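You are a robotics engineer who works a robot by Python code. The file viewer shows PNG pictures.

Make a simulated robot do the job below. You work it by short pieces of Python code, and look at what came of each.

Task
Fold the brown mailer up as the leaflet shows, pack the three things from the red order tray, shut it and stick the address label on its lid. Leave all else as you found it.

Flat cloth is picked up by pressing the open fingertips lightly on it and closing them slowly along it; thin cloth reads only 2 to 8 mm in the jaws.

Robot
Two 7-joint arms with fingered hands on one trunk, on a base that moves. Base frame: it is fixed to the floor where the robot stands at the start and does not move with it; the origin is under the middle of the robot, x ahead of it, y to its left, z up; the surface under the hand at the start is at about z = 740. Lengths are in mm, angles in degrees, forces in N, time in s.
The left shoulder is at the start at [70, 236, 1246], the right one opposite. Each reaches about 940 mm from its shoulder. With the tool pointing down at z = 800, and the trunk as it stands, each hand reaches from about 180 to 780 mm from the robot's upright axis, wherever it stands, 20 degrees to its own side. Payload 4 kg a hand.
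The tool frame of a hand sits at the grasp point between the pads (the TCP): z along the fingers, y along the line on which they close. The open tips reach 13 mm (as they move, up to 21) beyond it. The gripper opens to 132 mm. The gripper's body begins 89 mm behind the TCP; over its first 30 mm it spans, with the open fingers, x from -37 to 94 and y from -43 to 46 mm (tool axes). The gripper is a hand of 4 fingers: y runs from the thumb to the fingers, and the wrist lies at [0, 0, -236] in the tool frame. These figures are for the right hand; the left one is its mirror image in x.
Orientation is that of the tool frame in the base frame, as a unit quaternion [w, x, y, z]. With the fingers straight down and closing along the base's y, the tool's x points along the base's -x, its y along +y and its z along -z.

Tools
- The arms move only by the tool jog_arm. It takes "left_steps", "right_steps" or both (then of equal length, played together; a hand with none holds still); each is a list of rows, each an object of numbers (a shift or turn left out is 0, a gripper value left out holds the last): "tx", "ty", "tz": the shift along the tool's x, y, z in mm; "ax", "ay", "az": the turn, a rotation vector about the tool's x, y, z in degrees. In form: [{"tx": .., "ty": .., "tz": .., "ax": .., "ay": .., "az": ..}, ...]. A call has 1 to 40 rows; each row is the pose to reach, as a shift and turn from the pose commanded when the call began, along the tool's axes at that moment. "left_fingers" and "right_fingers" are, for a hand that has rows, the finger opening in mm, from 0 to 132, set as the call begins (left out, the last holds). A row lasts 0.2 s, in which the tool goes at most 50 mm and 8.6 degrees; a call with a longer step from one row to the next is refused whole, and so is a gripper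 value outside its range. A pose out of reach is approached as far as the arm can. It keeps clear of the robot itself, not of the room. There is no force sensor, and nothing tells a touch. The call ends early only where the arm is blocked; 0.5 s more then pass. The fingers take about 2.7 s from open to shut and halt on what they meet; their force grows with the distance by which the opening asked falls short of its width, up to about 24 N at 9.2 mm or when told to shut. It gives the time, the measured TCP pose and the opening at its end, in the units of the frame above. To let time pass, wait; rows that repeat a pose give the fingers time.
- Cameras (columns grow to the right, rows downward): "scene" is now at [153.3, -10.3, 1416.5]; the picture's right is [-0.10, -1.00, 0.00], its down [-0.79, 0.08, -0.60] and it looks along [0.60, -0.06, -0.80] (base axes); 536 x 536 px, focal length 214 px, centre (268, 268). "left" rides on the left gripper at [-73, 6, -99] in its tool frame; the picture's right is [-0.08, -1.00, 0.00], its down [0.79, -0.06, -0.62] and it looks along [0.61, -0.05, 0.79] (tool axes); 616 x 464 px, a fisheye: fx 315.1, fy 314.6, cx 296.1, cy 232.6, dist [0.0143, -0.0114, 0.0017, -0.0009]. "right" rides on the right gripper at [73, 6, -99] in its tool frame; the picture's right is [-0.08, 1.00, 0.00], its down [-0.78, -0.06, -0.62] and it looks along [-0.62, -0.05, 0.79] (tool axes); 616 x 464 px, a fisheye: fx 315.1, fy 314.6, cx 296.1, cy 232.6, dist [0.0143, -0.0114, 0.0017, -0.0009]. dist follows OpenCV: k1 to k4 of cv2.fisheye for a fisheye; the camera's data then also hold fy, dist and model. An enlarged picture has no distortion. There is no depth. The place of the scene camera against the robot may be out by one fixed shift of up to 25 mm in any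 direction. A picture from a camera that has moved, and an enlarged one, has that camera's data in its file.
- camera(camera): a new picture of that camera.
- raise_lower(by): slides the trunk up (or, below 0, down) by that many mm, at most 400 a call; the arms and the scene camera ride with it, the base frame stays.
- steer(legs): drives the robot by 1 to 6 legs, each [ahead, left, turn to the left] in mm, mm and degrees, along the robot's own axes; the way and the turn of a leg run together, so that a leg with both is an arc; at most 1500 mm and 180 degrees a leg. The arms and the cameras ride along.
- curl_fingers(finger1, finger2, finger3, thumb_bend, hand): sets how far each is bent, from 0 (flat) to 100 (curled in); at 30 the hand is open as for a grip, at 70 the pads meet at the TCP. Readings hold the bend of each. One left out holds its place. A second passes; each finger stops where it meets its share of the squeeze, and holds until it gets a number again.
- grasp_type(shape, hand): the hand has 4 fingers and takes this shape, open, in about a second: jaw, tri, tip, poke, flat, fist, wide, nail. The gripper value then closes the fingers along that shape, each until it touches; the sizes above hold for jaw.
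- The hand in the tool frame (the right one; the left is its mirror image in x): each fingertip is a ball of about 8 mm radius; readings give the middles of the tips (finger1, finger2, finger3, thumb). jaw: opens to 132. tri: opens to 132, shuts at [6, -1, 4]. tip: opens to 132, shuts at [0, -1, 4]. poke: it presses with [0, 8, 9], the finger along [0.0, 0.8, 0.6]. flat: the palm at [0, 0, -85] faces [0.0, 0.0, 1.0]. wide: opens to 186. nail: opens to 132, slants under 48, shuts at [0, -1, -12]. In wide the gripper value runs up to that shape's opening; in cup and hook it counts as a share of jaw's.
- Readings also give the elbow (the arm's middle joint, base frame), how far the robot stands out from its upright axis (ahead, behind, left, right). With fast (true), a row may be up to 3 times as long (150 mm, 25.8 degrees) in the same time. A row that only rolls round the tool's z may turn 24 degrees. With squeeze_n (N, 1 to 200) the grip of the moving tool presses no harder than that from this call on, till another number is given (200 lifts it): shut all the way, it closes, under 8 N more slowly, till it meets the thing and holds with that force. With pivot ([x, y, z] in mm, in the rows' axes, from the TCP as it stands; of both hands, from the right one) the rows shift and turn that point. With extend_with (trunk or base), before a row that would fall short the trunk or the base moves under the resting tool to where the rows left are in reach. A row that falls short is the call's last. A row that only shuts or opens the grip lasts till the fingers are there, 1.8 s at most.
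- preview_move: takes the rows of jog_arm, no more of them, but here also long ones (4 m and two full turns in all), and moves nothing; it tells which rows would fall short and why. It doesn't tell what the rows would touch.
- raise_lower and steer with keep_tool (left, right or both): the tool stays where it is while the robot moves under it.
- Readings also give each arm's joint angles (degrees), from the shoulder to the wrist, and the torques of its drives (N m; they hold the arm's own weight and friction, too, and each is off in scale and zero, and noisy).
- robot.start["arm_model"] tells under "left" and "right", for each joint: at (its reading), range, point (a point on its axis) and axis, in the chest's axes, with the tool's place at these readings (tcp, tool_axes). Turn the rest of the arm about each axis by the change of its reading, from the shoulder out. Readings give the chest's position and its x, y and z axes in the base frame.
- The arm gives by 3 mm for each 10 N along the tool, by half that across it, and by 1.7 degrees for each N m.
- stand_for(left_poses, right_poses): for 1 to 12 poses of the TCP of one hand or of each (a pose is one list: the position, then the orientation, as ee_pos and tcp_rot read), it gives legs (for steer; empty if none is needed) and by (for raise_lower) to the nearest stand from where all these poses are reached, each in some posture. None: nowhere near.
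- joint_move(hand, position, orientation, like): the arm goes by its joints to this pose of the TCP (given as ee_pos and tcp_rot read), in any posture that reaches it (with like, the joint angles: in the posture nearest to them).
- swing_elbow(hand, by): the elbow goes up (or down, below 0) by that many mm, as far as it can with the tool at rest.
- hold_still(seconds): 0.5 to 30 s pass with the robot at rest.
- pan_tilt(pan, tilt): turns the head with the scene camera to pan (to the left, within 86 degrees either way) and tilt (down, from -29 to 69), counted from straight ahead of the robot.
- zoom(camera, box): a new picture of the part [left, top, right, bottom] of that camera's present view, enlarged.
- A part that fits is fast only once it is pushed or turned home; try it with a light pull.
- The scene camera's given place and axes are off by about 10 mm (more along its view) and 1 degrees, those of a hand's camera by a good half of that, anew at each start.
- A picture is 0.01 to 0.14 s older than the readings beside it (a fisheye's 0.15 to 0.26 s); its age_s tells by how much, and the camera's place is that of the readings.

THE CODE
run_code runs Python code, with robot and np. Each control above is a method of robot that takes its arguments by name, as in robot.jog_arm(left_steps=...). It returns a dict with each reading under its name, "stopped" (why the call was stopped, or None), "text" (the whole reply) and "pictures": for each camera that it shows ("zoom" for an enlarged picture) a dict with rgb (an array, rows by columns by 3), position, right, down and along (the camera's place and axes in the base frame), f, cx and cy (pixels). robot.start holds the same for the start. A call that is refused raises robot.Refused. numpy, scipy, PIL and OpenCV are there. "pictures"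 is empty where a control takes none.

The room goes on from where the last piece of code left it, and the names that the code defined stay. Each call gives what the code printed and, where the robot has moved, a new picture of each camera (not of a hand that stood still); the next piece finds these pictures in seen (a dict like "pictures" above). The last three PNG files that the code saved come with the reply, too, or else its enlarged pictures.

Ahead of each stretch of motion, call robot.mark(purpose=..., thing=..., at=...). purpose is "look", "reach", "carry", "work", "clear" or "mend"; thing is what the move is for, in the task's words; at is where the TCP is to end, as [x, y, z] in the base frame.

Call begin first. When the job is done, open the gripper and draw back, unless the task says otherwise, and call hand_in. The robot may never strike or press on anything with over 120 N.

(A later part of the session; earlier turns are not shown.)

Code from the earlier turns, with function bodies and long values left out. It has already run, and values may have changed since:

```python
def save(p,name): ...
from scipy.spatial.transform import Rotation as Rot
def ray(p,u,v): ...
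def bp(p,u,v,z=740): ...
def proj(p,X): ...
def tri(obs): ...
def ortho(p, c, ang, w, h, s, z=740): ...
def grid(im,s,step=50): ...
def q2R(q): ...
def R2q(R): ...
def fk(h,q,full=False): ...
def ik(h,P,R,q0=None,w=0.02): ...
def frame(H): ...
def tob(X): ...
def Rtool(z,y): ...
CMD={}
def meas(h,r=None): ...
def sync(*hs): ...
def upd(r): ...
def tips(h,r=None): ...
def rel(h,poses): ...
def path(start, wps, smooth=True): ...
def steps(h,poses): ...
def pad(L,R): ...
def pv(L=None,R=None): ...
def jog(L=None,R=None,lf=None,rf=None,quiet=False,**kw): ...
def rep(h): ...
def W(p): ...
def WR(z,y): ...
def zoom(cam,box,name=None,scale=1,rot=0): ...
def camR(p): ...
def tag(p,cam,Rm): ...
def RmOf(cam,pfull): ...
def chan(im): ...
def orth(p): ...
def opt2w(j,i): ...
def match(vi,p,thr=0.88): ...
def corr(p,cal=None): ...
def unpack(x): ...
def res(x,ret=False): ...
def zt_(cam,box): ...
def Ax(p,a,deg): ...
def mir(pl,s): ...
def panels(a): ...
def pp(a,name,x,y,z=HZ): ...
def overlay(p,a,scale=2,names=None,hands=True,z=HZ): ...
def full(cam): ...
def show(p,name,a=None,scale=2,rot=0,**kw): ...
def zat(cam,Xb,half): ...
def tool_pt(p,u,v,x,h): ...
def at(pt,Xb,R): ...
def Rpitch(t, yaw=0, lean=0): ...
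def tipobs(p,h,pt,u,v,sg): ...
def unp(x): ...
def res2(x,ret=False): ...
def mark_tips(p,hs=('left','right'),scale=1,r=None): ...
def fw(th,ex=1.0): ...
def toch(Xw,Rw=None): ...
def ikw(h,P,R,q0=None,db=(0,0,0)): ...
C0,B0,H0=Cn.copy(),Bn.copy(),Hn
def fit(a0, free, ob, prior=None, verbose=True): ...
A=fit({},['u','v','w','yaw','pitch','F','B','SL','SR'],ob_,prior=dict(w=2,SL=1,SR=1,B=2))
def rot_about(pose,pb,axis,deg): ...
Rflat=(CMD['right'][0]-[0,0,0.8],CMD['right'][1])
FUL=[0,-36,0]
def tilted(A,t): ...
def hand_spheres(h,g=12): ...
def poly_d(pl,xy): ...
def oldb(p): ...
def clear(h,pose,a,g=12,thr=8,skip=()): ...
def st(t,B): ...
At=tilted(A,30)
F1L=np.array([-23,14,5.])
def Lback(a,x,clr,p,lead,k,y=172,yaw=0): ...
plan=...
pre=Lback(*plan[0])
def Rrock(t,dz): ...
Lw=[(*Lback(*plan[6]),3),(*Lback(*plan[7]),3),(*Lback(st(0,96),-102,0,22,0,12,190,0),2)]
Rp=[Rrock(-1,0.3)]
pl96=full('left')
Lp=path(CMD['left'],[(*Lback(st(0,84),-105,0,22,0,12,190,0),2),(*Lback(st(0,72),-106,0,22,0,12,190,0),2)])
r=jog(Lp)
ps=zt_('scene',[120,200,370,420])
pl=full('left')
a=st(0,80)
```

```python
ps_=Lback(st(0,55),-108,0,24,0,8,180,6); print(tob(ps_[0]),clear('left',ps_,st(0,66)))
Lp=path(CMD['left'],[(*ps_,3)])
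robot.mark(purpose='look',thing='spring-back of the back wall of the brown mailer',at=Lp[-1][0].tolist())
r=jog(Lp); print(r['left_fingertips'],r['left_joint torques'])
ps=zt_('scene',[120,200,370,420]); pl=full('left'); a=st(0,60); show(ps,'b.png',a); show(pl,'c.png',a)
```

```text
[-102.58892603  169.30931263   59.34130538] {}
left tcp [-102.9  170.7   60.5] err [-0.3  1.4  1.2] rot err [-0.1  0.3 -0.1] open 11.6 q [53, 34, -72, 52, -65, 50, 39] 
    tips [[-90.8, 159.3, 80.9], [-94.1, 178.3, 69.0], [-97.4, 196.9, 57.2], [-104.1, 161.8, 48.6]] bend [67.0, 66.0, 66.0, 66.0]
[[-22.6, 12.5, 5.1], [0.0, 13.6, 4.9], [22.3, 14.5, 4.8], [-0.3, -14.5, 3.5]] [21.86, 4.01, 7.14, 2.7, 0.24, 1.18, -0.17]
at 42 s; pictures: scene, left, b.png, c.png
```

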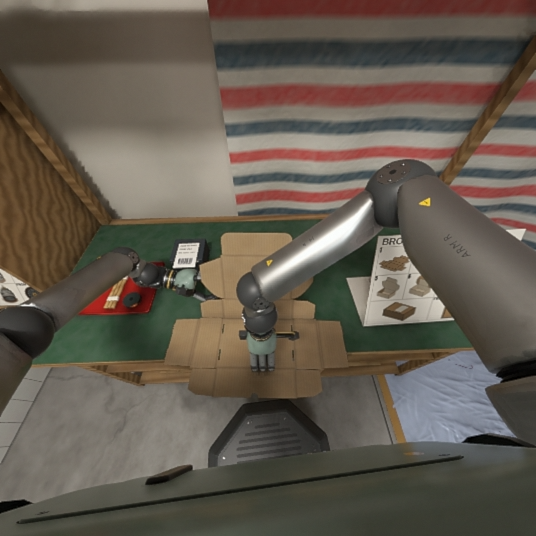

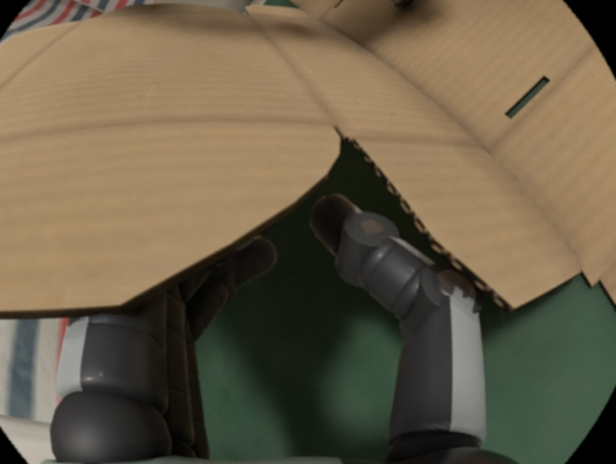

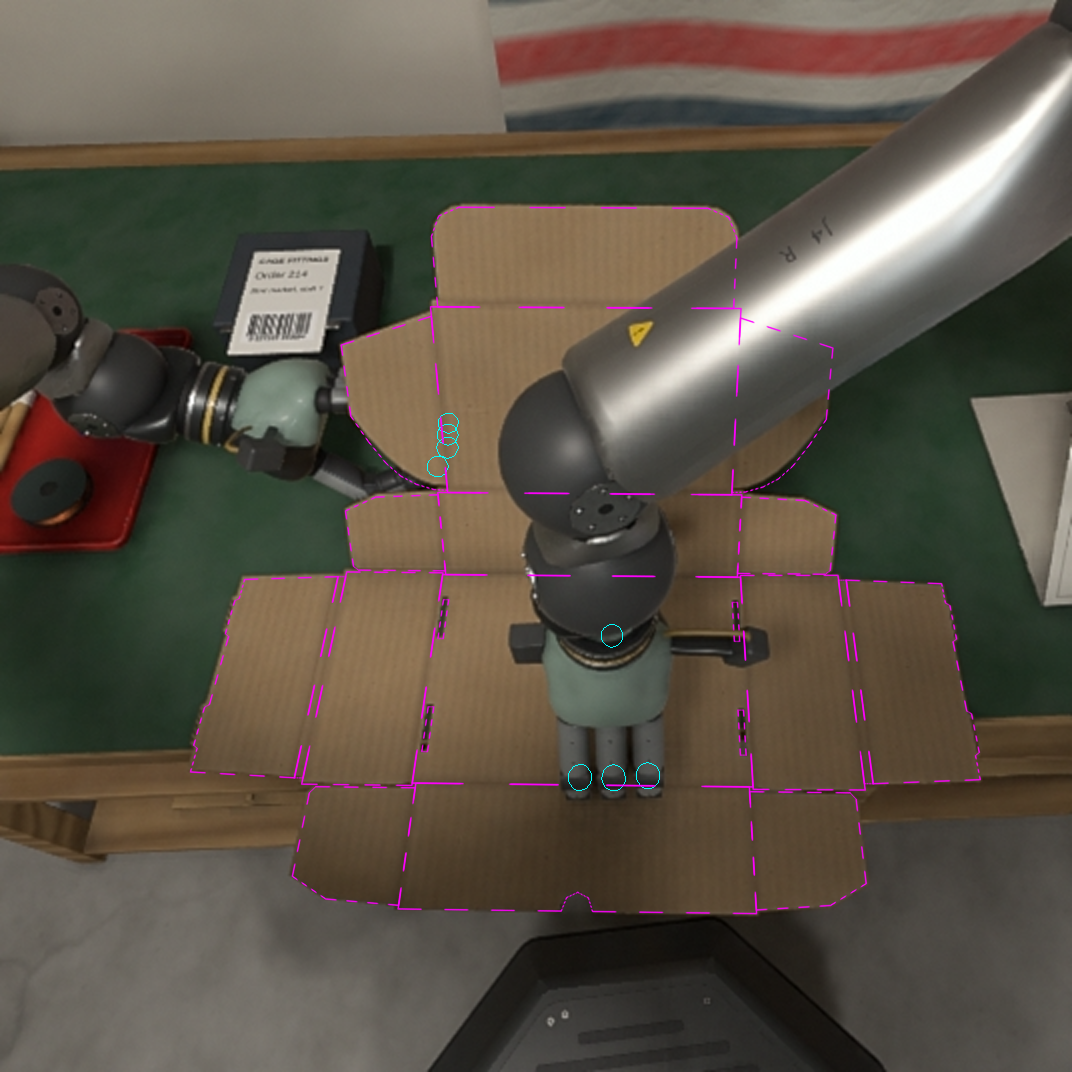

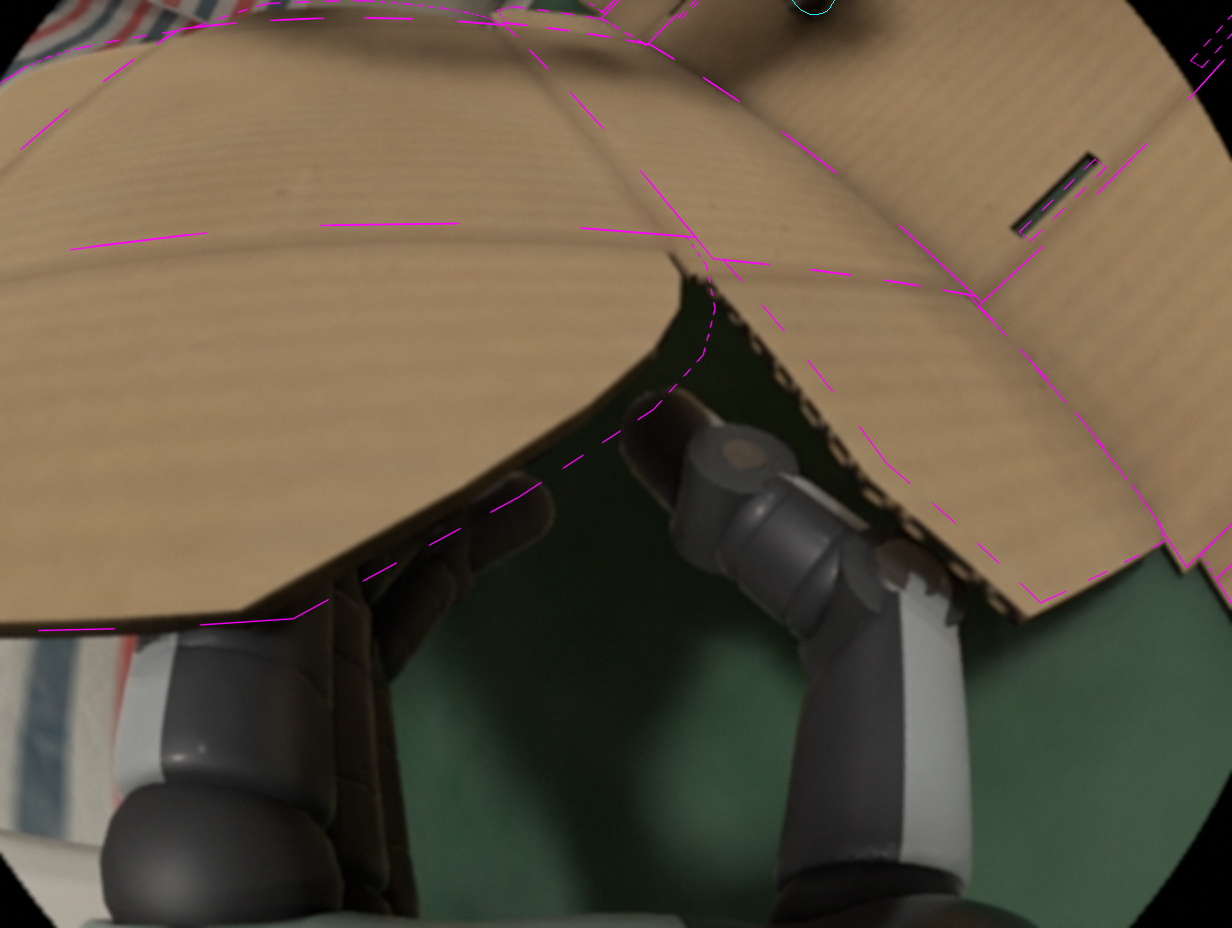

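```python
ob_=[(pl,2,'floor',-111.5,25,1094,157),(pl,2,'floor',-111.5,55.5,1016,234),(pl,2,'eBL',-186.5,134,1025,620),(pl,2,'wL',-172.5,215,243,613),(pl,2,'lid',-107,152,670,253),
(ps,2,'wL',-172.5,271,341,345),(ps,2,'lid',-107,300,431,305),(ps,2,'tuck',-82,370,458,205),(ps,2,'wR',172.5,271,834,347),(ps,2,'IL',-272,70.5,243,576),(ps,2,'IL',-272,-70.5,190,771),(ps,2,'IR',272,70.5,943,584),(ps,2,'IR',272,-70.5,979,781),(ps,2,'eBR',186.5,134,837,512),(ps,2,'eBL',-186.5,134,346,508)]
a=fit(st(0,60),['u','v','w','yaw','B','lid','wL'],ob_,prior=dict(w=2))
print(clear('left',meas('left'),a,thr=15))
show(zt_('left',[30,230,250,400]),'a.png',scale=1.5); show(zat('scene',[-170,170,110],25),'b.png',scale=1.5); show(full('right'),'c.png',a)
```

```text
{'u': 10.8, 'v': 10.0, 'w': 1.9, 'yaw': -3.0, 'B': 57.0, 'lid': 4.8, 'wL': 2.6} res [1.1, 1.5, 1.3, 2.2, 1.3, 0.9, 0.4, 0.7, 0.1, 1.1, 1.8, 0.5, 1.3, 0.9, 1.3]
{'lid': ('f1tip', 7, 'out'), 'eBL': ('th2', 9, 'out'), 'wL': ('f12', 1, 'out'), 'dispenser': ('sidebox', 26)}
at 42 s; pictures: a.png, b.png, c.png
```

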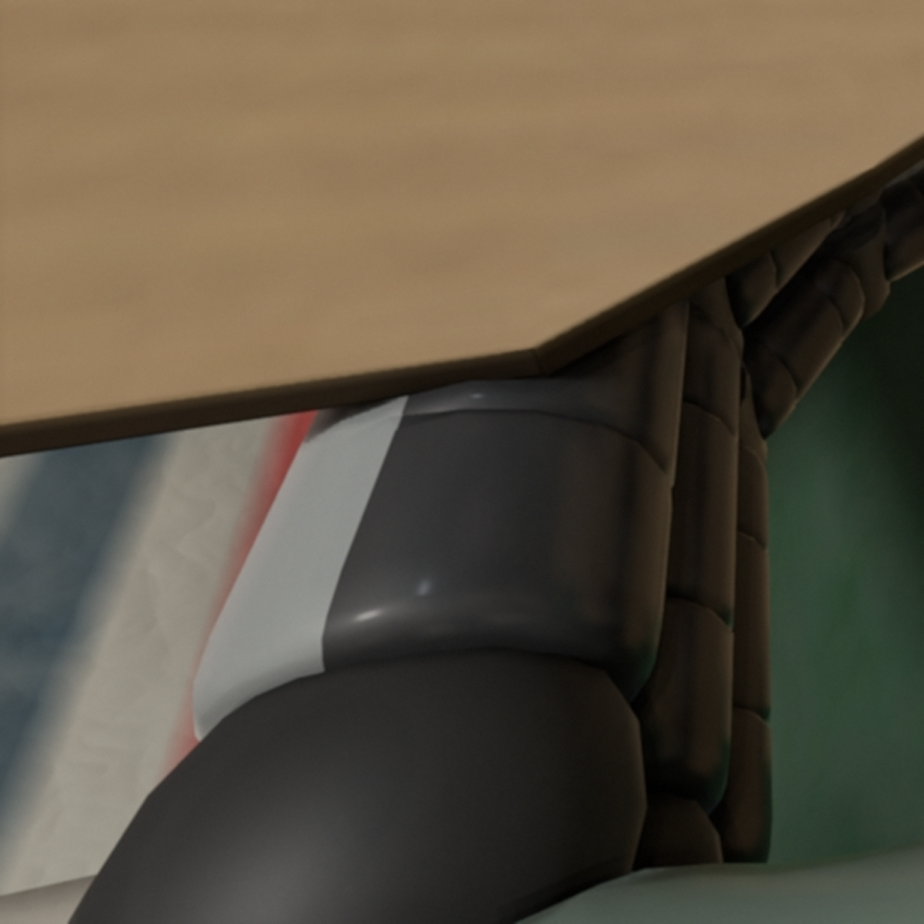

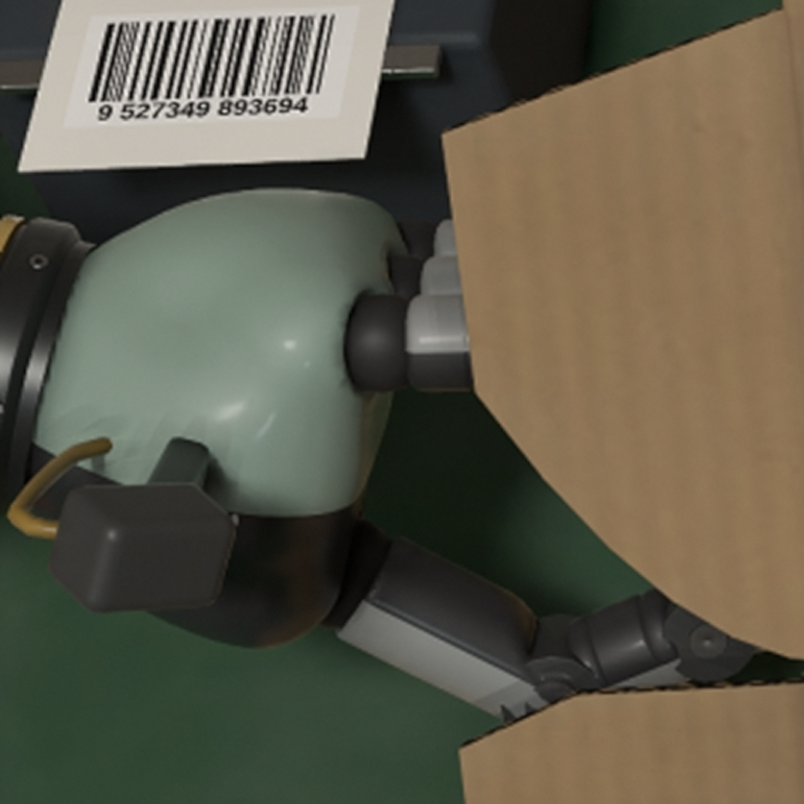

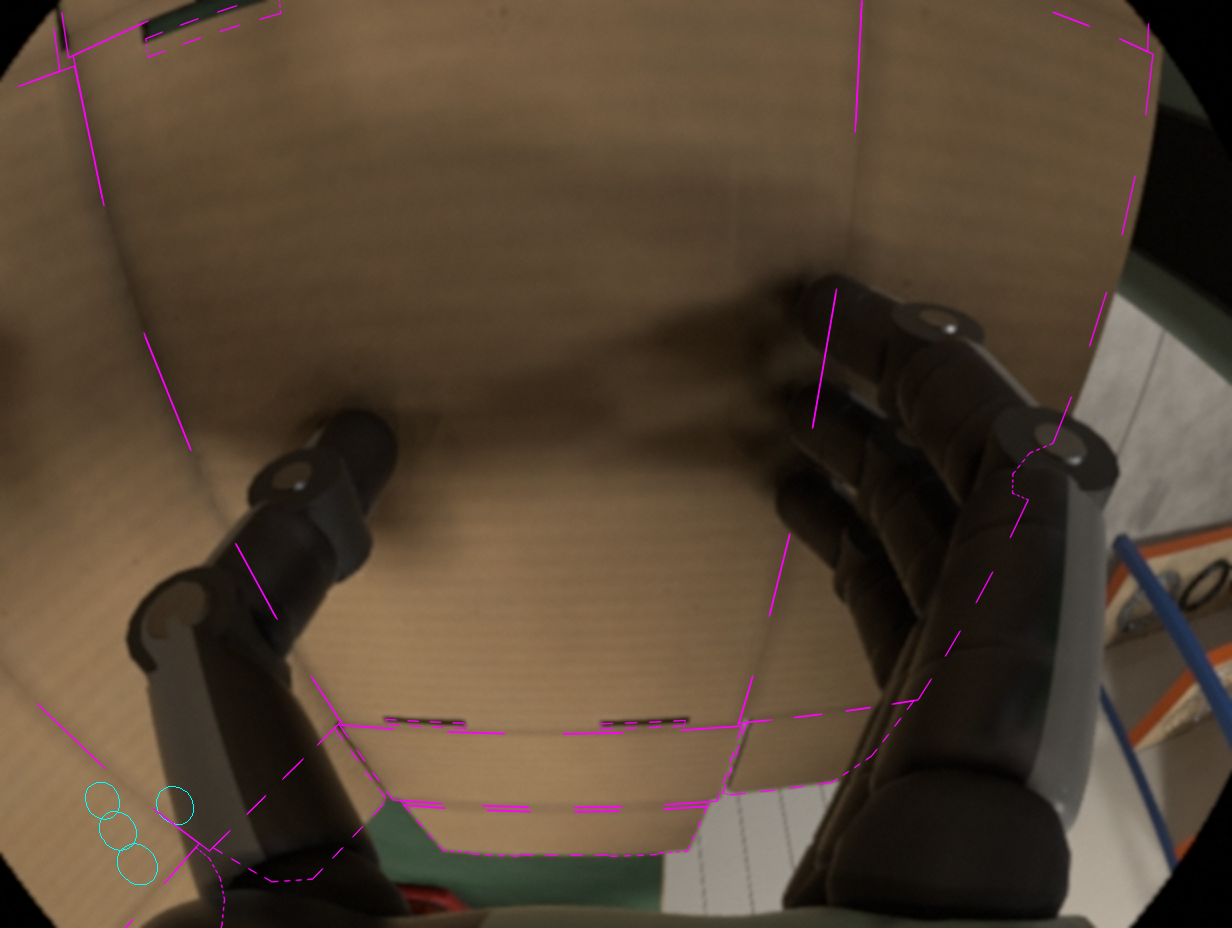

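```python
A.update(u=10.8,v=10.0,yaw=-2.9,w=0,pitch=0,F=0,B=57,SL=0,SR=0)
def lowest(h,R,g):
    S,nm=hand_spheres(h,g); X=S[:,:3]@R.T; d=X[:,2]-S[:,3]; i=d.argmin(); return S[i,:3],nm[i],S[i,3]
def press_pose(h,R,g,uv,depth=0,top=2.6):
    p,nm,rad=lowest(h,R,g); return at(p,[uv[0],uv[1],top+rad-depth],R),R,nm
resl=[]
for tu in (110,135,160,185,210):
  for tv in (0,20):
    for lean in (20,35,48):
      for t in (0,15):
        for yaw in (0,-45,-90):
          R=B0@Rot.from_euler('y',lean,degrees=True).as_matrix()@Rot.from_euler('x',t,degrees=True).as_matrix()@Rot.from_euler('z',yaw,degrees=True).as_matrix()@Rtool([0,0,-1],[0,-1,0])
          P,R,nm=press_pose('right',R,12,(tu,tv))
          if 'tip' not in nm: continue
          m=99
          for Bv in (115,128,138):
              c=clear('right',(P,R),dict(A,B=Bv),12,40,skip=('floor','SR','IR','rR','F','eFR','SL','IL','rL','eFL','eBL','wL'))
              m=min([m]+[v[1] for k,v in c.items() if k!='table'])
          resl.append((m,tu,tv,lean,t,yaw,nm))
for tu in (110,135,160,185,210):
    print(sorted([x for x in resl if x[1]==tu],reverse=True)[:4])
```

```text
[(-14, 110, 20, 48, 0, 0, 'f1tip'), (-15, 110, 20, 48, 15, 0, 'f1tip'), (-15, 110, 0, 48, 15, -45, 'f1tip'), (-16, 110, 20, 20, 0, 0, 'f1tip')]
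[(-11, 135, 20, 48, 15, 0, 'f1tip'), (-12, 135, 20, 48, 15, -45, 'f1tip'), (-12, 135, 20, 35, 0, 0, 'f1tip'), (-12, 135, 0, 48, 15, -45, 'f1tip')]
[(-9, 160, 0, 48, 15, -45, 'f1tip'), (-10, 160, 20, 48, 15, 0, 'f1tip'), (-11, 160, 20, 48, 15, -45, 'f1tip'), (-11, 160, 20, 35, 15, -45, 'f1tip')]
[(-4, 185, 0, 48, 0, -45, 'thtip'), (-6, 185, 0, 35, 15, -45, 'f1tip'), (-8, 185, 20, 48, 15, -45, 'f1tip'), (-8, 185, 0, 48, 15, -45, 'f1tip')]
[(0, 210, 0, 35, 15, -90, 'thtip'), (-1, 210, 0, 48, 0, -45, 'thtip'), (-1, 210, 0, 35, 0, -45, 'thtip'), (-2, 210, 0, 48, 15, 0, 'f1tip')]
at 42 s; pictures: none, as the robot has not moved
```

```python
from scipy.optimize import brentq
def Rlean(lean,t,yaw=0):  # lean>0: wrist to the right
    return B0@Rot.from_euler('z',yaw,degrees=True).as_matrix()@Rot.from_euler('y',lean,degrees=True).as_matrix()@Rot.from_euler('x',t,degrees=True).as_matrix()@Rtool([0,0,-1],[0,-1,0])
f1=np.array([23,38,5.]); th=np.array([0,-39,3.8])
t=brentq(lambda t:(Rlean(15,t)@f1)[2]-8-((Rlean(15,t)@th)[2]-8.5),-20,20); print(t)
RRh=Rlean(15,t,-3); mid=(f1+th)/2
Ph=at(mid,[252,17,2.6+8.2-3.5],RRh)
for Bv in (57,95,110,125,140): print(Bv,clear('right',(Ph,RRh),dict(A,B=Bv),60,25))
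Rp=path(CMD['right'],[(W([45,-18,38]),Rlean(2,0),2),(Ph+[0,0,26]+B0@[-12,0,0],RRh,6),(Ph+[0,0,6],RRh,2),(Ph,RRh,2)])
Lt=Lback(dict(A,B=55),-112,10,22,14,8,178,6); print(tob(Lt[0]),[clear('left',Lt,dict(A,B=b,lid=2),thr=14) for b in (57,47)])
Lp=path(CMD['left'],[(*Lt,3)])
pv(Lp,Rp)
robot.mark(purpose='reach',thing='right side flap, to hold the brown mailer down',at=Ph.tolist())
r=jog(Lp,Rp,rf=60)
ps=zt_('scene',[120,200,370,420]); pl=full('left'); a=dict(A,B=52); show(ps,'b.png',a); show(pl,'c.png',a)
```

```text
-5.096703903919966
57 {'SR': ('f3tip', 14, 'in'), 'rR': ('f3tip', 11, 'in'), 'IR': ('thtip', -4, 'in'), 'table': ('thtip', -1), 'leaflet': ('wrist', -8)}
95 {'SR': ('f3tip', 14, 'in'), 'rR': ('f3tip', 11, 'in'), 'IR': ('thtip', -4, 'in'), 'table': ('thtip', -1), 'leaflet': ('wrist', -8)}
110 {'SR': ('f3tip', 14, 'in'), 'rR': ('f3tip', 11, 'in'), 'IR': ('thtip', -4, 'in'), 'table': ('thtip', -1), 'leaflet': ('wrist', -8)}
125 {'SR': ('f3tip', 14, 'in'), 'rR': ('f3tip', 11, 'in'), 'IR': ('thtip', -4, 'in'), 'table': ('thtip', -1), 'leaflet': ('wrist', -8)}
140 {'SR': ('f3tip', 14, 'in'), 'rR': ('f3tip', 11, 'in'), 'IR': ('thtip', -4, 'in'), 'table': ('thtip', -1), 'leaflet': ('wrist', -8)}
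[-103.76171463  182.54697338   54.7348026 ] [{'wL': ('f12', -2, 'out'), 'table': ('th2', 18), 'dispenser': ('sidebox', 8)}, {'lid': ('f1tip', -1, 'out'), 'wL': ('f10', -9, 'in'), 'table': ('th2', 18), 'dispenser': ('sidebox', 8)}]
L steps 12 (np.float64(4.7), np.float64(5.0))
R steps 12 (np.float64(41.2), np.float64(2.4))
every row is in reach
left fingertips at the last pose, as now bent (base frame): [[615.0, -59.0, 814.0], [635.0, -50.0, 807.0], [655.0, -41.0, 798.0], [622.0, -44.0, 782.0]]
right fingertips at the last pose, as now bent (base frame): [[559.0, -462.0, 747.0], [552.0, -441.0, 753.0], [545.0, -420.0, 759.0], [645.0, -409.0, 747.0]]
left tcp [-103.   182.8   56. ] err [0.8 0.3 1.3] rot err [ 0.2  0.3 -0.1] open 12.0 q [58, 30, -83, 44, -60, 60, 25] 
    tips [[-92.3, 165.9, 75.9], [-94.1, 187.3, 66.5], [-95.2, 208.5, 59.4], [-104.1, 177.2, 42.2]] bend [66.0, 66.0, 66.0, 66.0]
right tcp [241.7  18.5  20.9] err [-0.3  1.1  6.3] rot err [0.6 0.2 0.2] open 59.8 q [85, 59, -122, 119, -47, -7, -31] 
    tips [[261.3, -20.8, 13.2], [239.8, -19.7, 18.6], [217.5, -19.0, 24.7], [242.0, 56.7, 14.8]] bend [51.0, 52.0, 52.0, 51.0]
at 45 s; pictures: scene, right, left, b.png, c.png
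```

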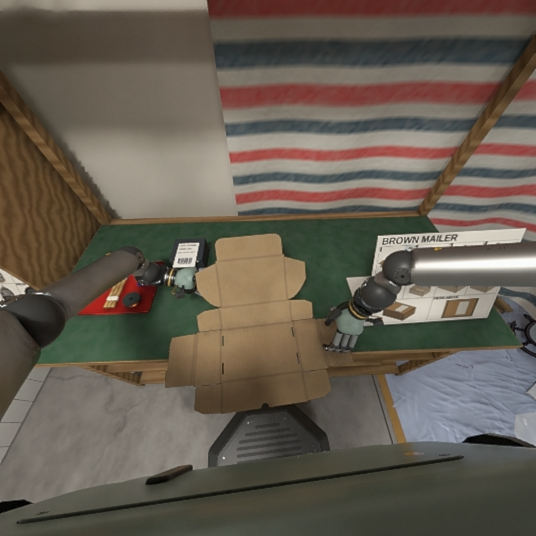

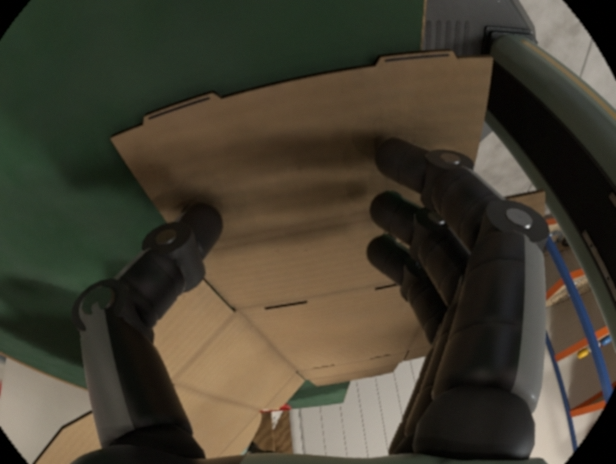

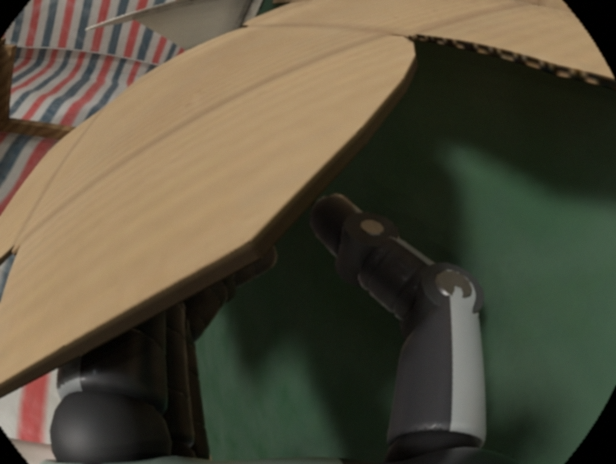

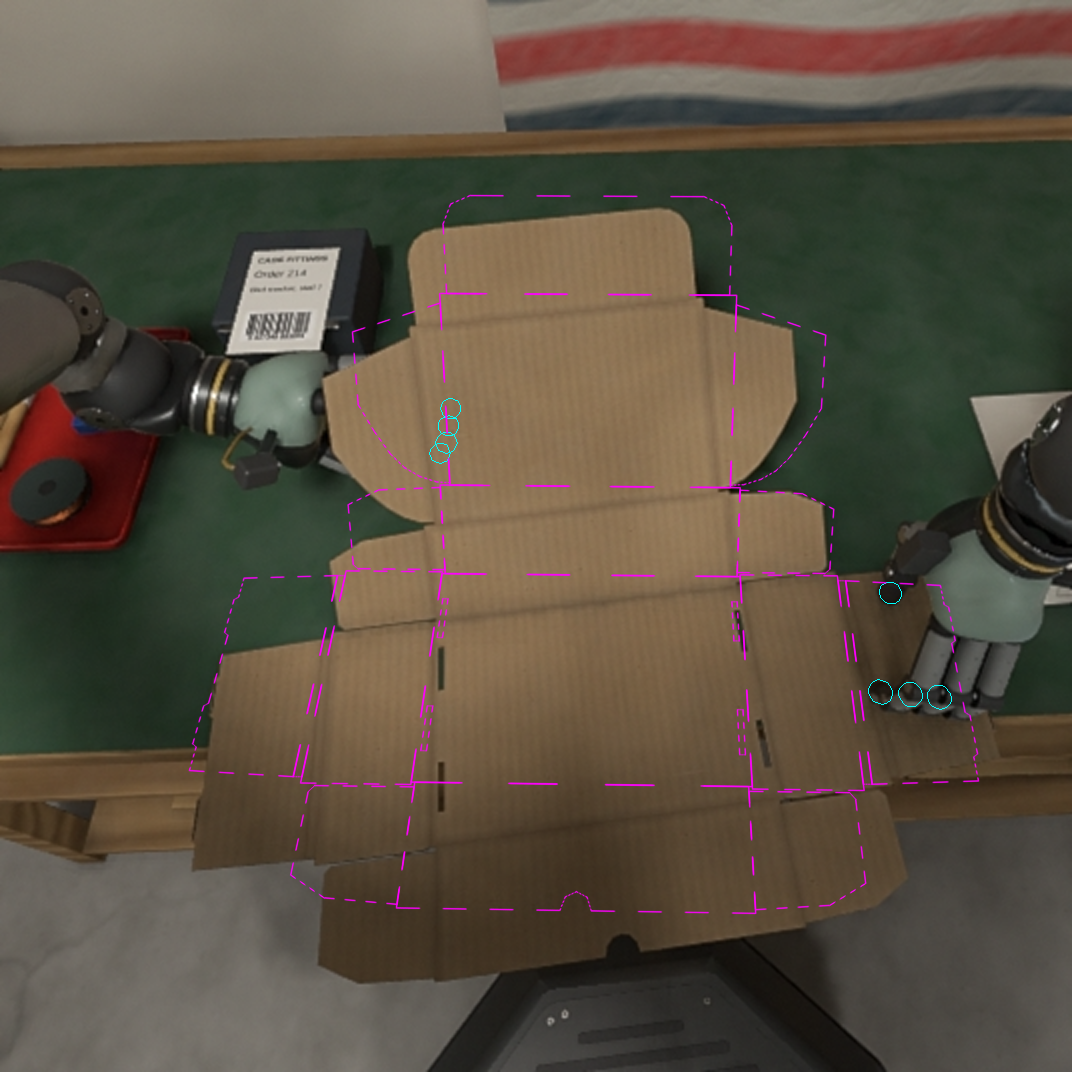

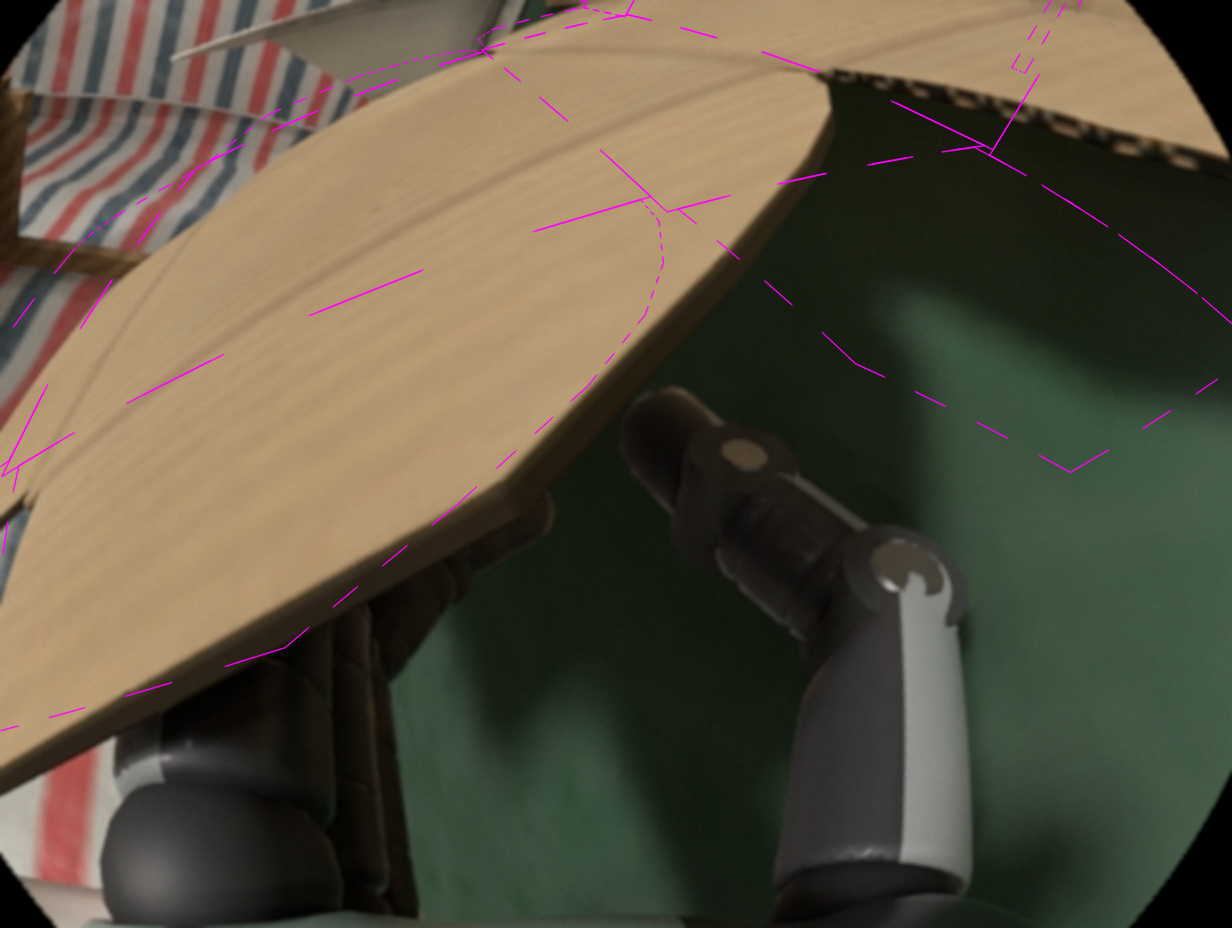

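```python
pr=full('right')
ob_=[(ps,2,'IL',-272,70.5,222,654),(ps,2,'IL',-272,-70.5,192,870),(ps,2,'IR',272,-70.5,998,757),(ps,2,'floor',-111.5,40.2,441,668),(ps,2,'floor',-111.5,-40.2,441,786),(ps,2,'floor',111.5,40.2,740,630),(ps,2,'floor',111.5,-40.2,764,743),
(ps,2,'F',-114.5,-150.5,436,981),(ps,2,'F',114.5,-150.5,805,927),(ps,2,'F',0,-140,622,934),(ps,2,'wL',-172.5,271,323,378),(ps,2,'wR',172.5,271,793,331),(ps,2,'lid',-107,300,410,327),(ps,2,'lid',107,300,703,297),(ps,2,'eBL',-186.5,134,330,562),(ps,2,'eBR',186.5,134,823,506),(ps,2,'lid',-107,152,437,523),(ps,2,'lid',107,152,718,490),
(pl,2,'wL',-172.5,215,505,490),(pl,2,'lid',-107,152,805,70),(pl,2,'lid',-107,300,25,498),(pl,2,'lid',107,152,492,50),
(pr,1,'IR',272,70.5,111,138),(pr,1,'IR',272,-70.5,493,57),(pr,1,'floor',111.5,40.2,286,305),(pr,1,'floor',-111.5,40.2,323,367),(pr,1,'floor',-111.5,-40.2,380,356)]
A2=fit(dict(A,yaw=6,v=-15,B=45),['u','v','w','yaw','pitch','roll','B','lid','wL','SR','SL'],ob_)
print(clear('left',meas('left'),A2,thr=15))
show(ps,'a.png',A2); show(pl,'b.png',A2); show(pr,'c.png',A2)
```

```text
{'u': 20.0, 'v': -14.6, 'w': 2.4, 'yaw': 5.0, 'pitch': 0.3, 'roll': -0.1, 'B': 43.6, 'lid': 0.7, 'wL': 2.1, 'SR': -0.7, 'SL': 1.5} res [0.5, 0.8, 1.9, 1.2, 1.0, 1.3, 0.6, 1.0, 1.0, 0.8, 0.5, 2.3, 1.0, 1.5, 1.7, 3.0, 1.4, 1.3, 0.4, 5.9, 0.4, 1.5, 2.0, 3.0, 1.0, 0.7, 1.2]
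{'lid': ('f11', 9, 'out'), 'wL': ('f12', -1, 'out'), 'table': ('th2', 19), 'dispenser': ('sidebox', 8)}
at 45 s; pictures: a.png, b.png, c.png
```

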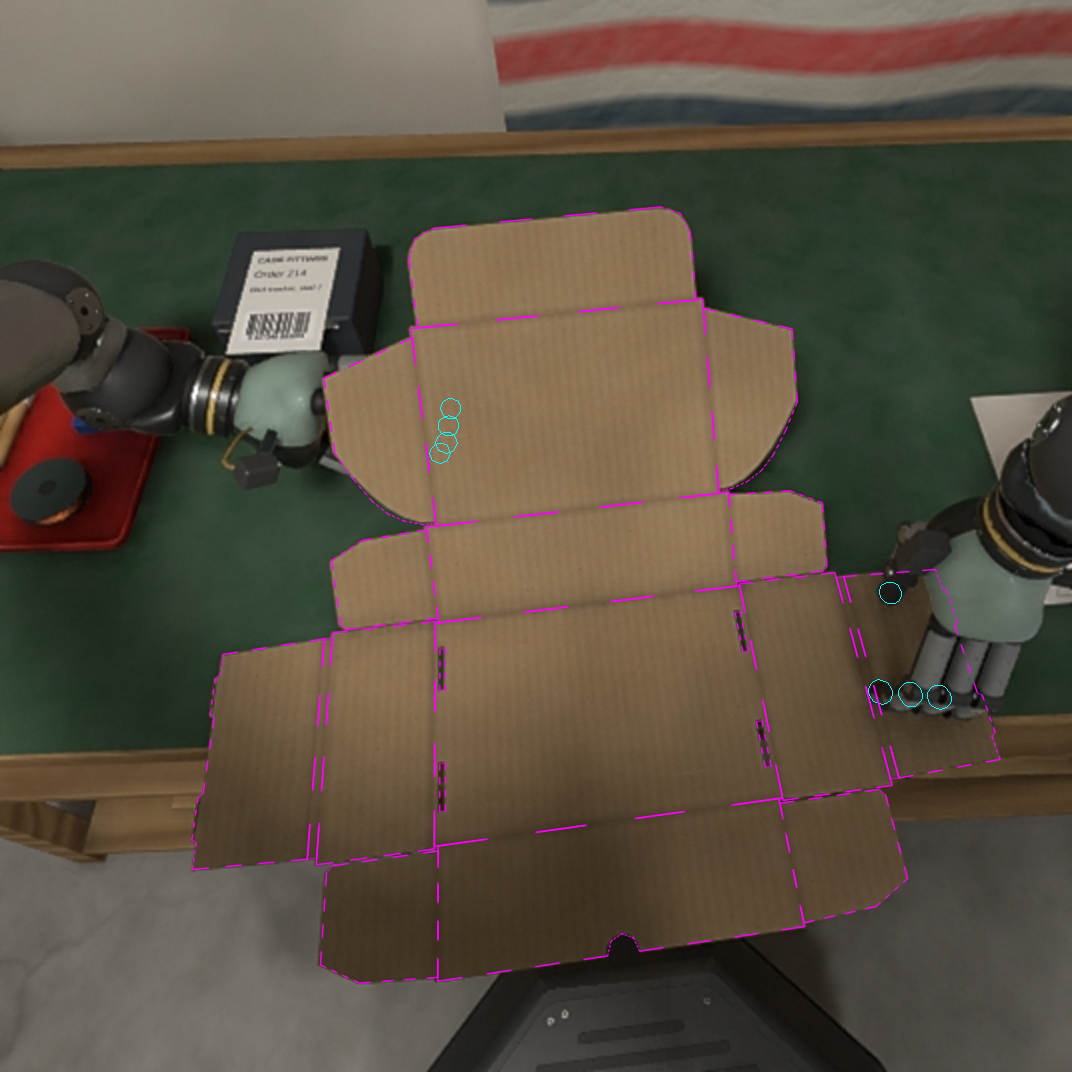

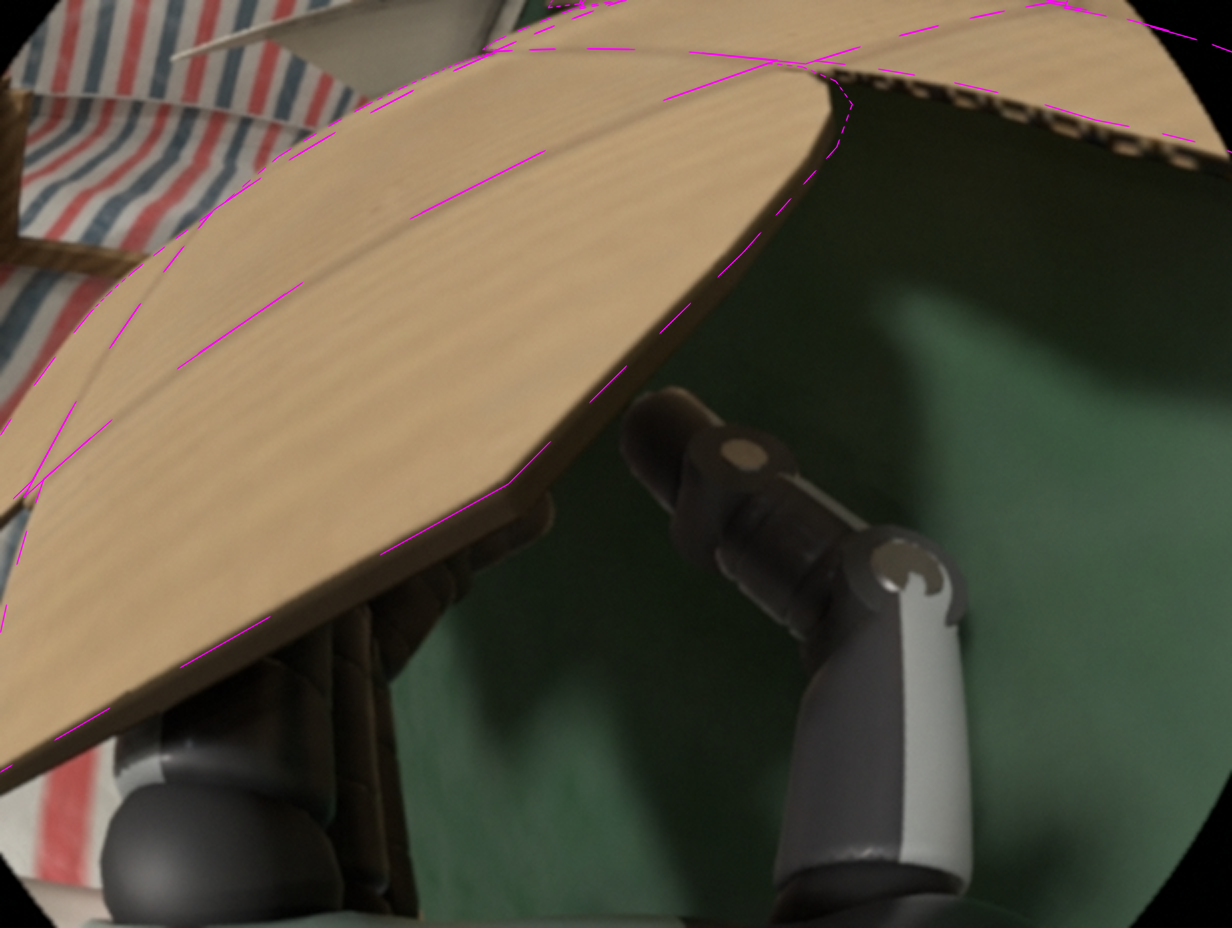

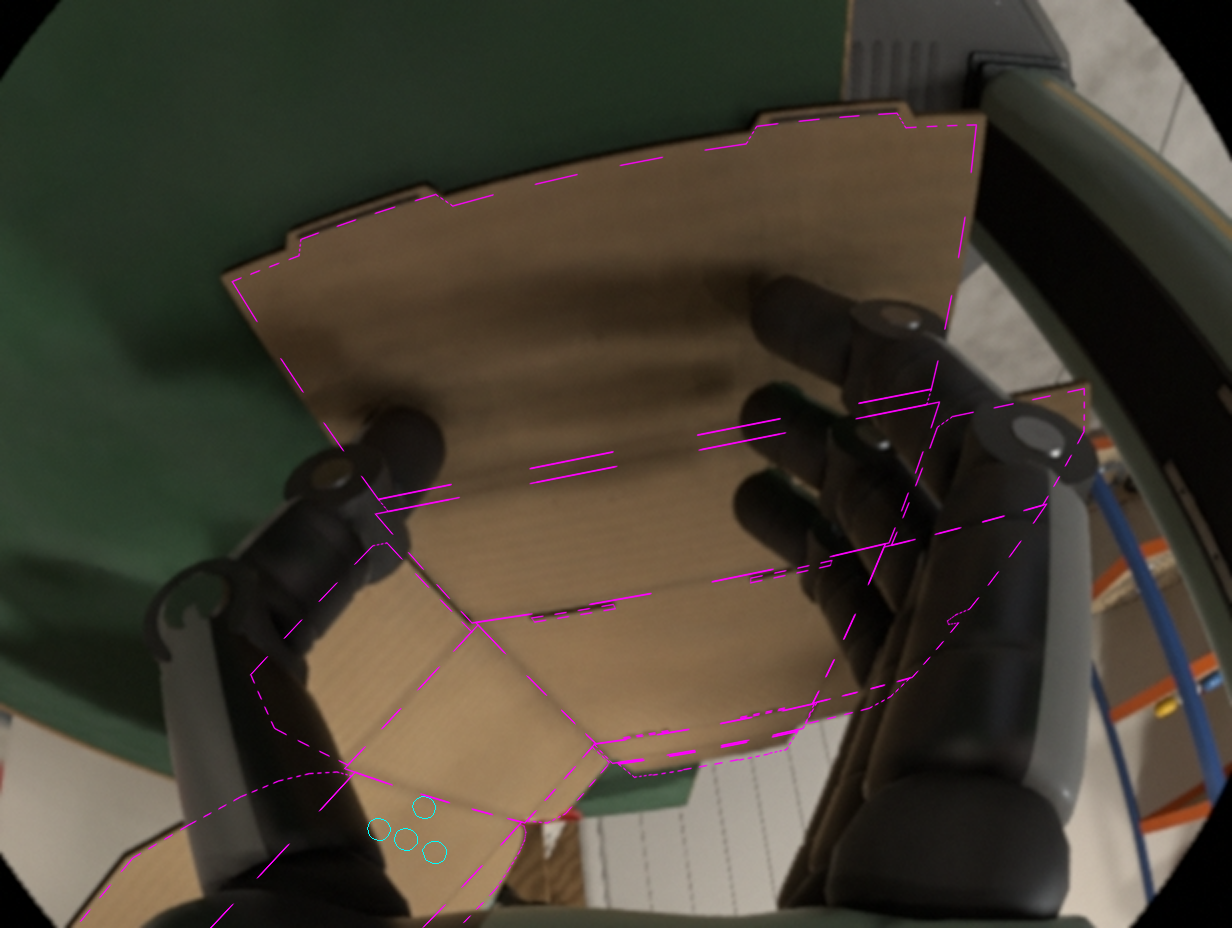

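```python
C0[2]=741.2; TH=3.;HZ=1.5
A=dict(u=20.,v=-14.6,w=0.8,yaw=5.,B=43.6)
def to_panel(a,name,Xb): T=panels(a)[name][0]; return (np.array(Xb)-T[:3,3])@T[:3,:3]
print(to_panel(A,'B',tob(tips('left')[0])), (panels(A)['B'][0][:3,:3].T@B0.T@CMD['left'][1]).round(2))
def touch(h,R,a,name,xy,side=-1,clr=0,g=12,only=('tip',),ref=None):
    # hand pose that brings its nearest sphere to the panel; side -1: from the outer face
    T=panels(a)[name][0]; n=B0@T[:3,2]*side; S,nm=hand_spheres(h,g); ok=np.array([any(o in s for o in only) for s in nm])
    d=(S[:,:3]@R.T)@n-S[:,3]; d[~ok]=1e9; i=d.argmin()
    Xs=W((T@np.array([xy[0],xy[1],0 if side<0 else TH,1]))[:3])
    pt=S[i,:3] if ref is None else np.array(ref,float)
    P=Xs-R@pt; P=P+n*(clr+S[i,3]-(P+R@S[i,:3]-Xs)@n); return P,R
def Rpan(a,name,z,y): T=panels(a)[name][0][:3,:3]; return WR(T@np.array(z,float),T@np.array(y,float))
def Lb2(B,x,y,p,k,lead=0,clr=0):
    a=dict(A,B=B); z=[np.cos(np.radians(p)),-np.sin(np.radians(p)),np.tan(np.radians(k))]
    R=Rpan(a,'B',z,[0,np.cos(np.radians(lead)),np.sin(np.radians(lead))]); return touch('left',R,a,'B',(x,y),clr=clr,ref=F1L)
pl2=[(58,-104,215,18,0,8),(75,-100,195,20,10,0),(92,-92,185,22,22,0),(112,-82,180,20,35,0),(132,-72,178,14,45,0),(150,-66,178,8,52,0)]
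q=None
for w in pl2:
    p_=Lb2(*w); o=ikw('left',*p_,q); q=o[0]; print(w[0],tob(p_[0]).round(),q.round(),o[1:3],o[3],clear('left',p_,dict(A,B=w[0])),clear('right',meas('right'),dict(A,B=w[0]),60,12,skip=('IR','rR','SR')))
Lp=path(CMD['left'],[(*Lb2(*w),4) for w in pl2]); r=pv(Lp)
```

```text
[-96.1159279 208.3901895 -24.2294329] [[ 0.03  0.33  0.94]
 [ 0.43  0.85 -0.31]
 [-0.9   0.41 -0.12]]
58 [-107.  149.   95.] [ 58.  43. -87.  66. -42.  60.  46.] (np.float64(0.0), np.float64(0.0)) [-423.  -96.  358.] {'lid': ('f10', -1, 'out'), 'wL': ('f12', -6, 'out')} {'table': ('f1tip', 4), 'leaflet': ('wrist', -6)}
75 [-97. 112.  97.] [ 60.  45. -90.  72. -44.  59.  34.] (np.float64(0.0), np.float64(0.0)) [-431.  -99.  367.] {'lid': ('f1tip', 0, 'out'), 'wL': ('f10', 0, 'out')} {'table': ('f1tip', 4), 'leaflet': ('wrist', -6)}
92 [-81.  84. 101.] [ 65.  44. -95.  78. -48.  55.  15.] (np.float64(0.0), np.float64(0.0)) [-429.  -85.  385.] {'lid': ('f1tip', 0, 'out'), 'wL': ('f11', 4, 'out')} {'table': ('f1tip', 4), 'leaflet': ('wrist', -6)}
112 [-61.  51. 100.] [ 68.  44. -97.  87. -51.  46.  -2.] (np.float64(0.0), np.float64(0.0)) [-430.  -80.  400.] {'lid': ('f1tip', 0, 'out')} {'table': ('f1tip', 4), 'leaflet': ('wrist', -6)}
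132 [-44.  19.  89.] [ 68.  45. -96.  97. -52.  32. -13.] (np.float64(0.0), np.float64(0.0)) [-435.  -85.  401.] {'lid': ('f1tip', 0, 'out')} {'table': ('f1tip', 4), 'leaflet': ('wrist', -6)}
150 [-33.  -6.  71.] [ 65.  47. -93. 107. -52.  16. -20.] (np.float64(0.0), np.float64(0.0)) [-441.  -95.  393.] {'lid': ('f1tip', 0, 'out')} {'table': ('f1tip', 4), 'leaflet': ('wrist', -6)}
L steps 24 (np.float64(16.8), np.float64(5.6))
every row is in reach
left fingertips at the last pose, as now bent (base frame): [[452.0, -174.0, 803.0], [466.0, -187.0, 815.0], [481.0, -200.0, 827.0], [489.0, -173.0, 804.0]]
at 45 s; pictures: scene
```

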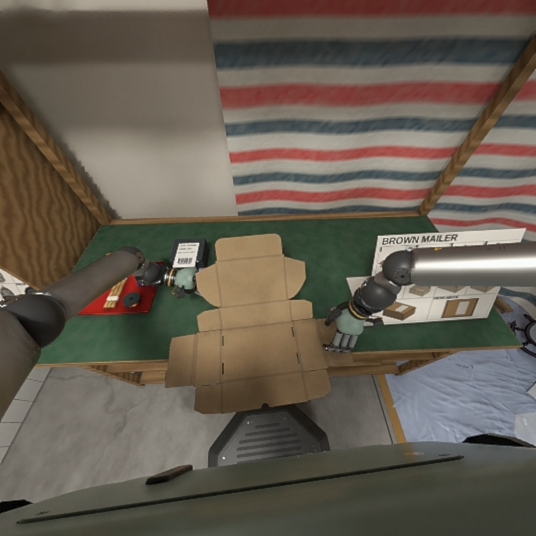

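```python
robot.mark(purpose='work',thing='crease the back wall of the brown mailer past upright',at=Lp[-1][0].tolist())
r=jog(Lp[:16]); print(r['left_joint torques']); rep('right')
ps=zt_('scene',[120,200,370,420]); pr=full('right'); a=dict(A,B=112); show(ps,'b.png',a); show(pr,'c.png',a)
```

```text
left tcp [-60.   51.9 102.1] err [1.2 1.1 2.1] rot err [ 0.3  0.4 -0.1] open 11.4 q [61, 44, -84, 86, -62, 40, -7] 
    tips [[-64.6, 26.2, 103.2], [-52.4, 43.4, 110.9], [-40.3, 60.6, 118.4], [-61.3, 57.7, 88.4]] bend [67.0, 66.0, 66.0, 66.0]
[19.14, 2.48, 8.17, 2.72, 0.11, 1.15, -0.09]
right tcp [242.3  17.2  18.6] err [ 0.2 -0.2  4.9] rot err [0.6 0.3 0.3] open 60.6 q [85, 59, -122, 119, -47, -7, -31] 
    tips [[261.7, -21.8, 11.0], [240.5, -21.0, 16.4], [218.2, -20.3, 22.5], [242.1, 56.1, 12.1]] bend [52.0, 52.0, 52.0, 52.0]
at 48 s; pictures: scene, left, b.png, c.png
```

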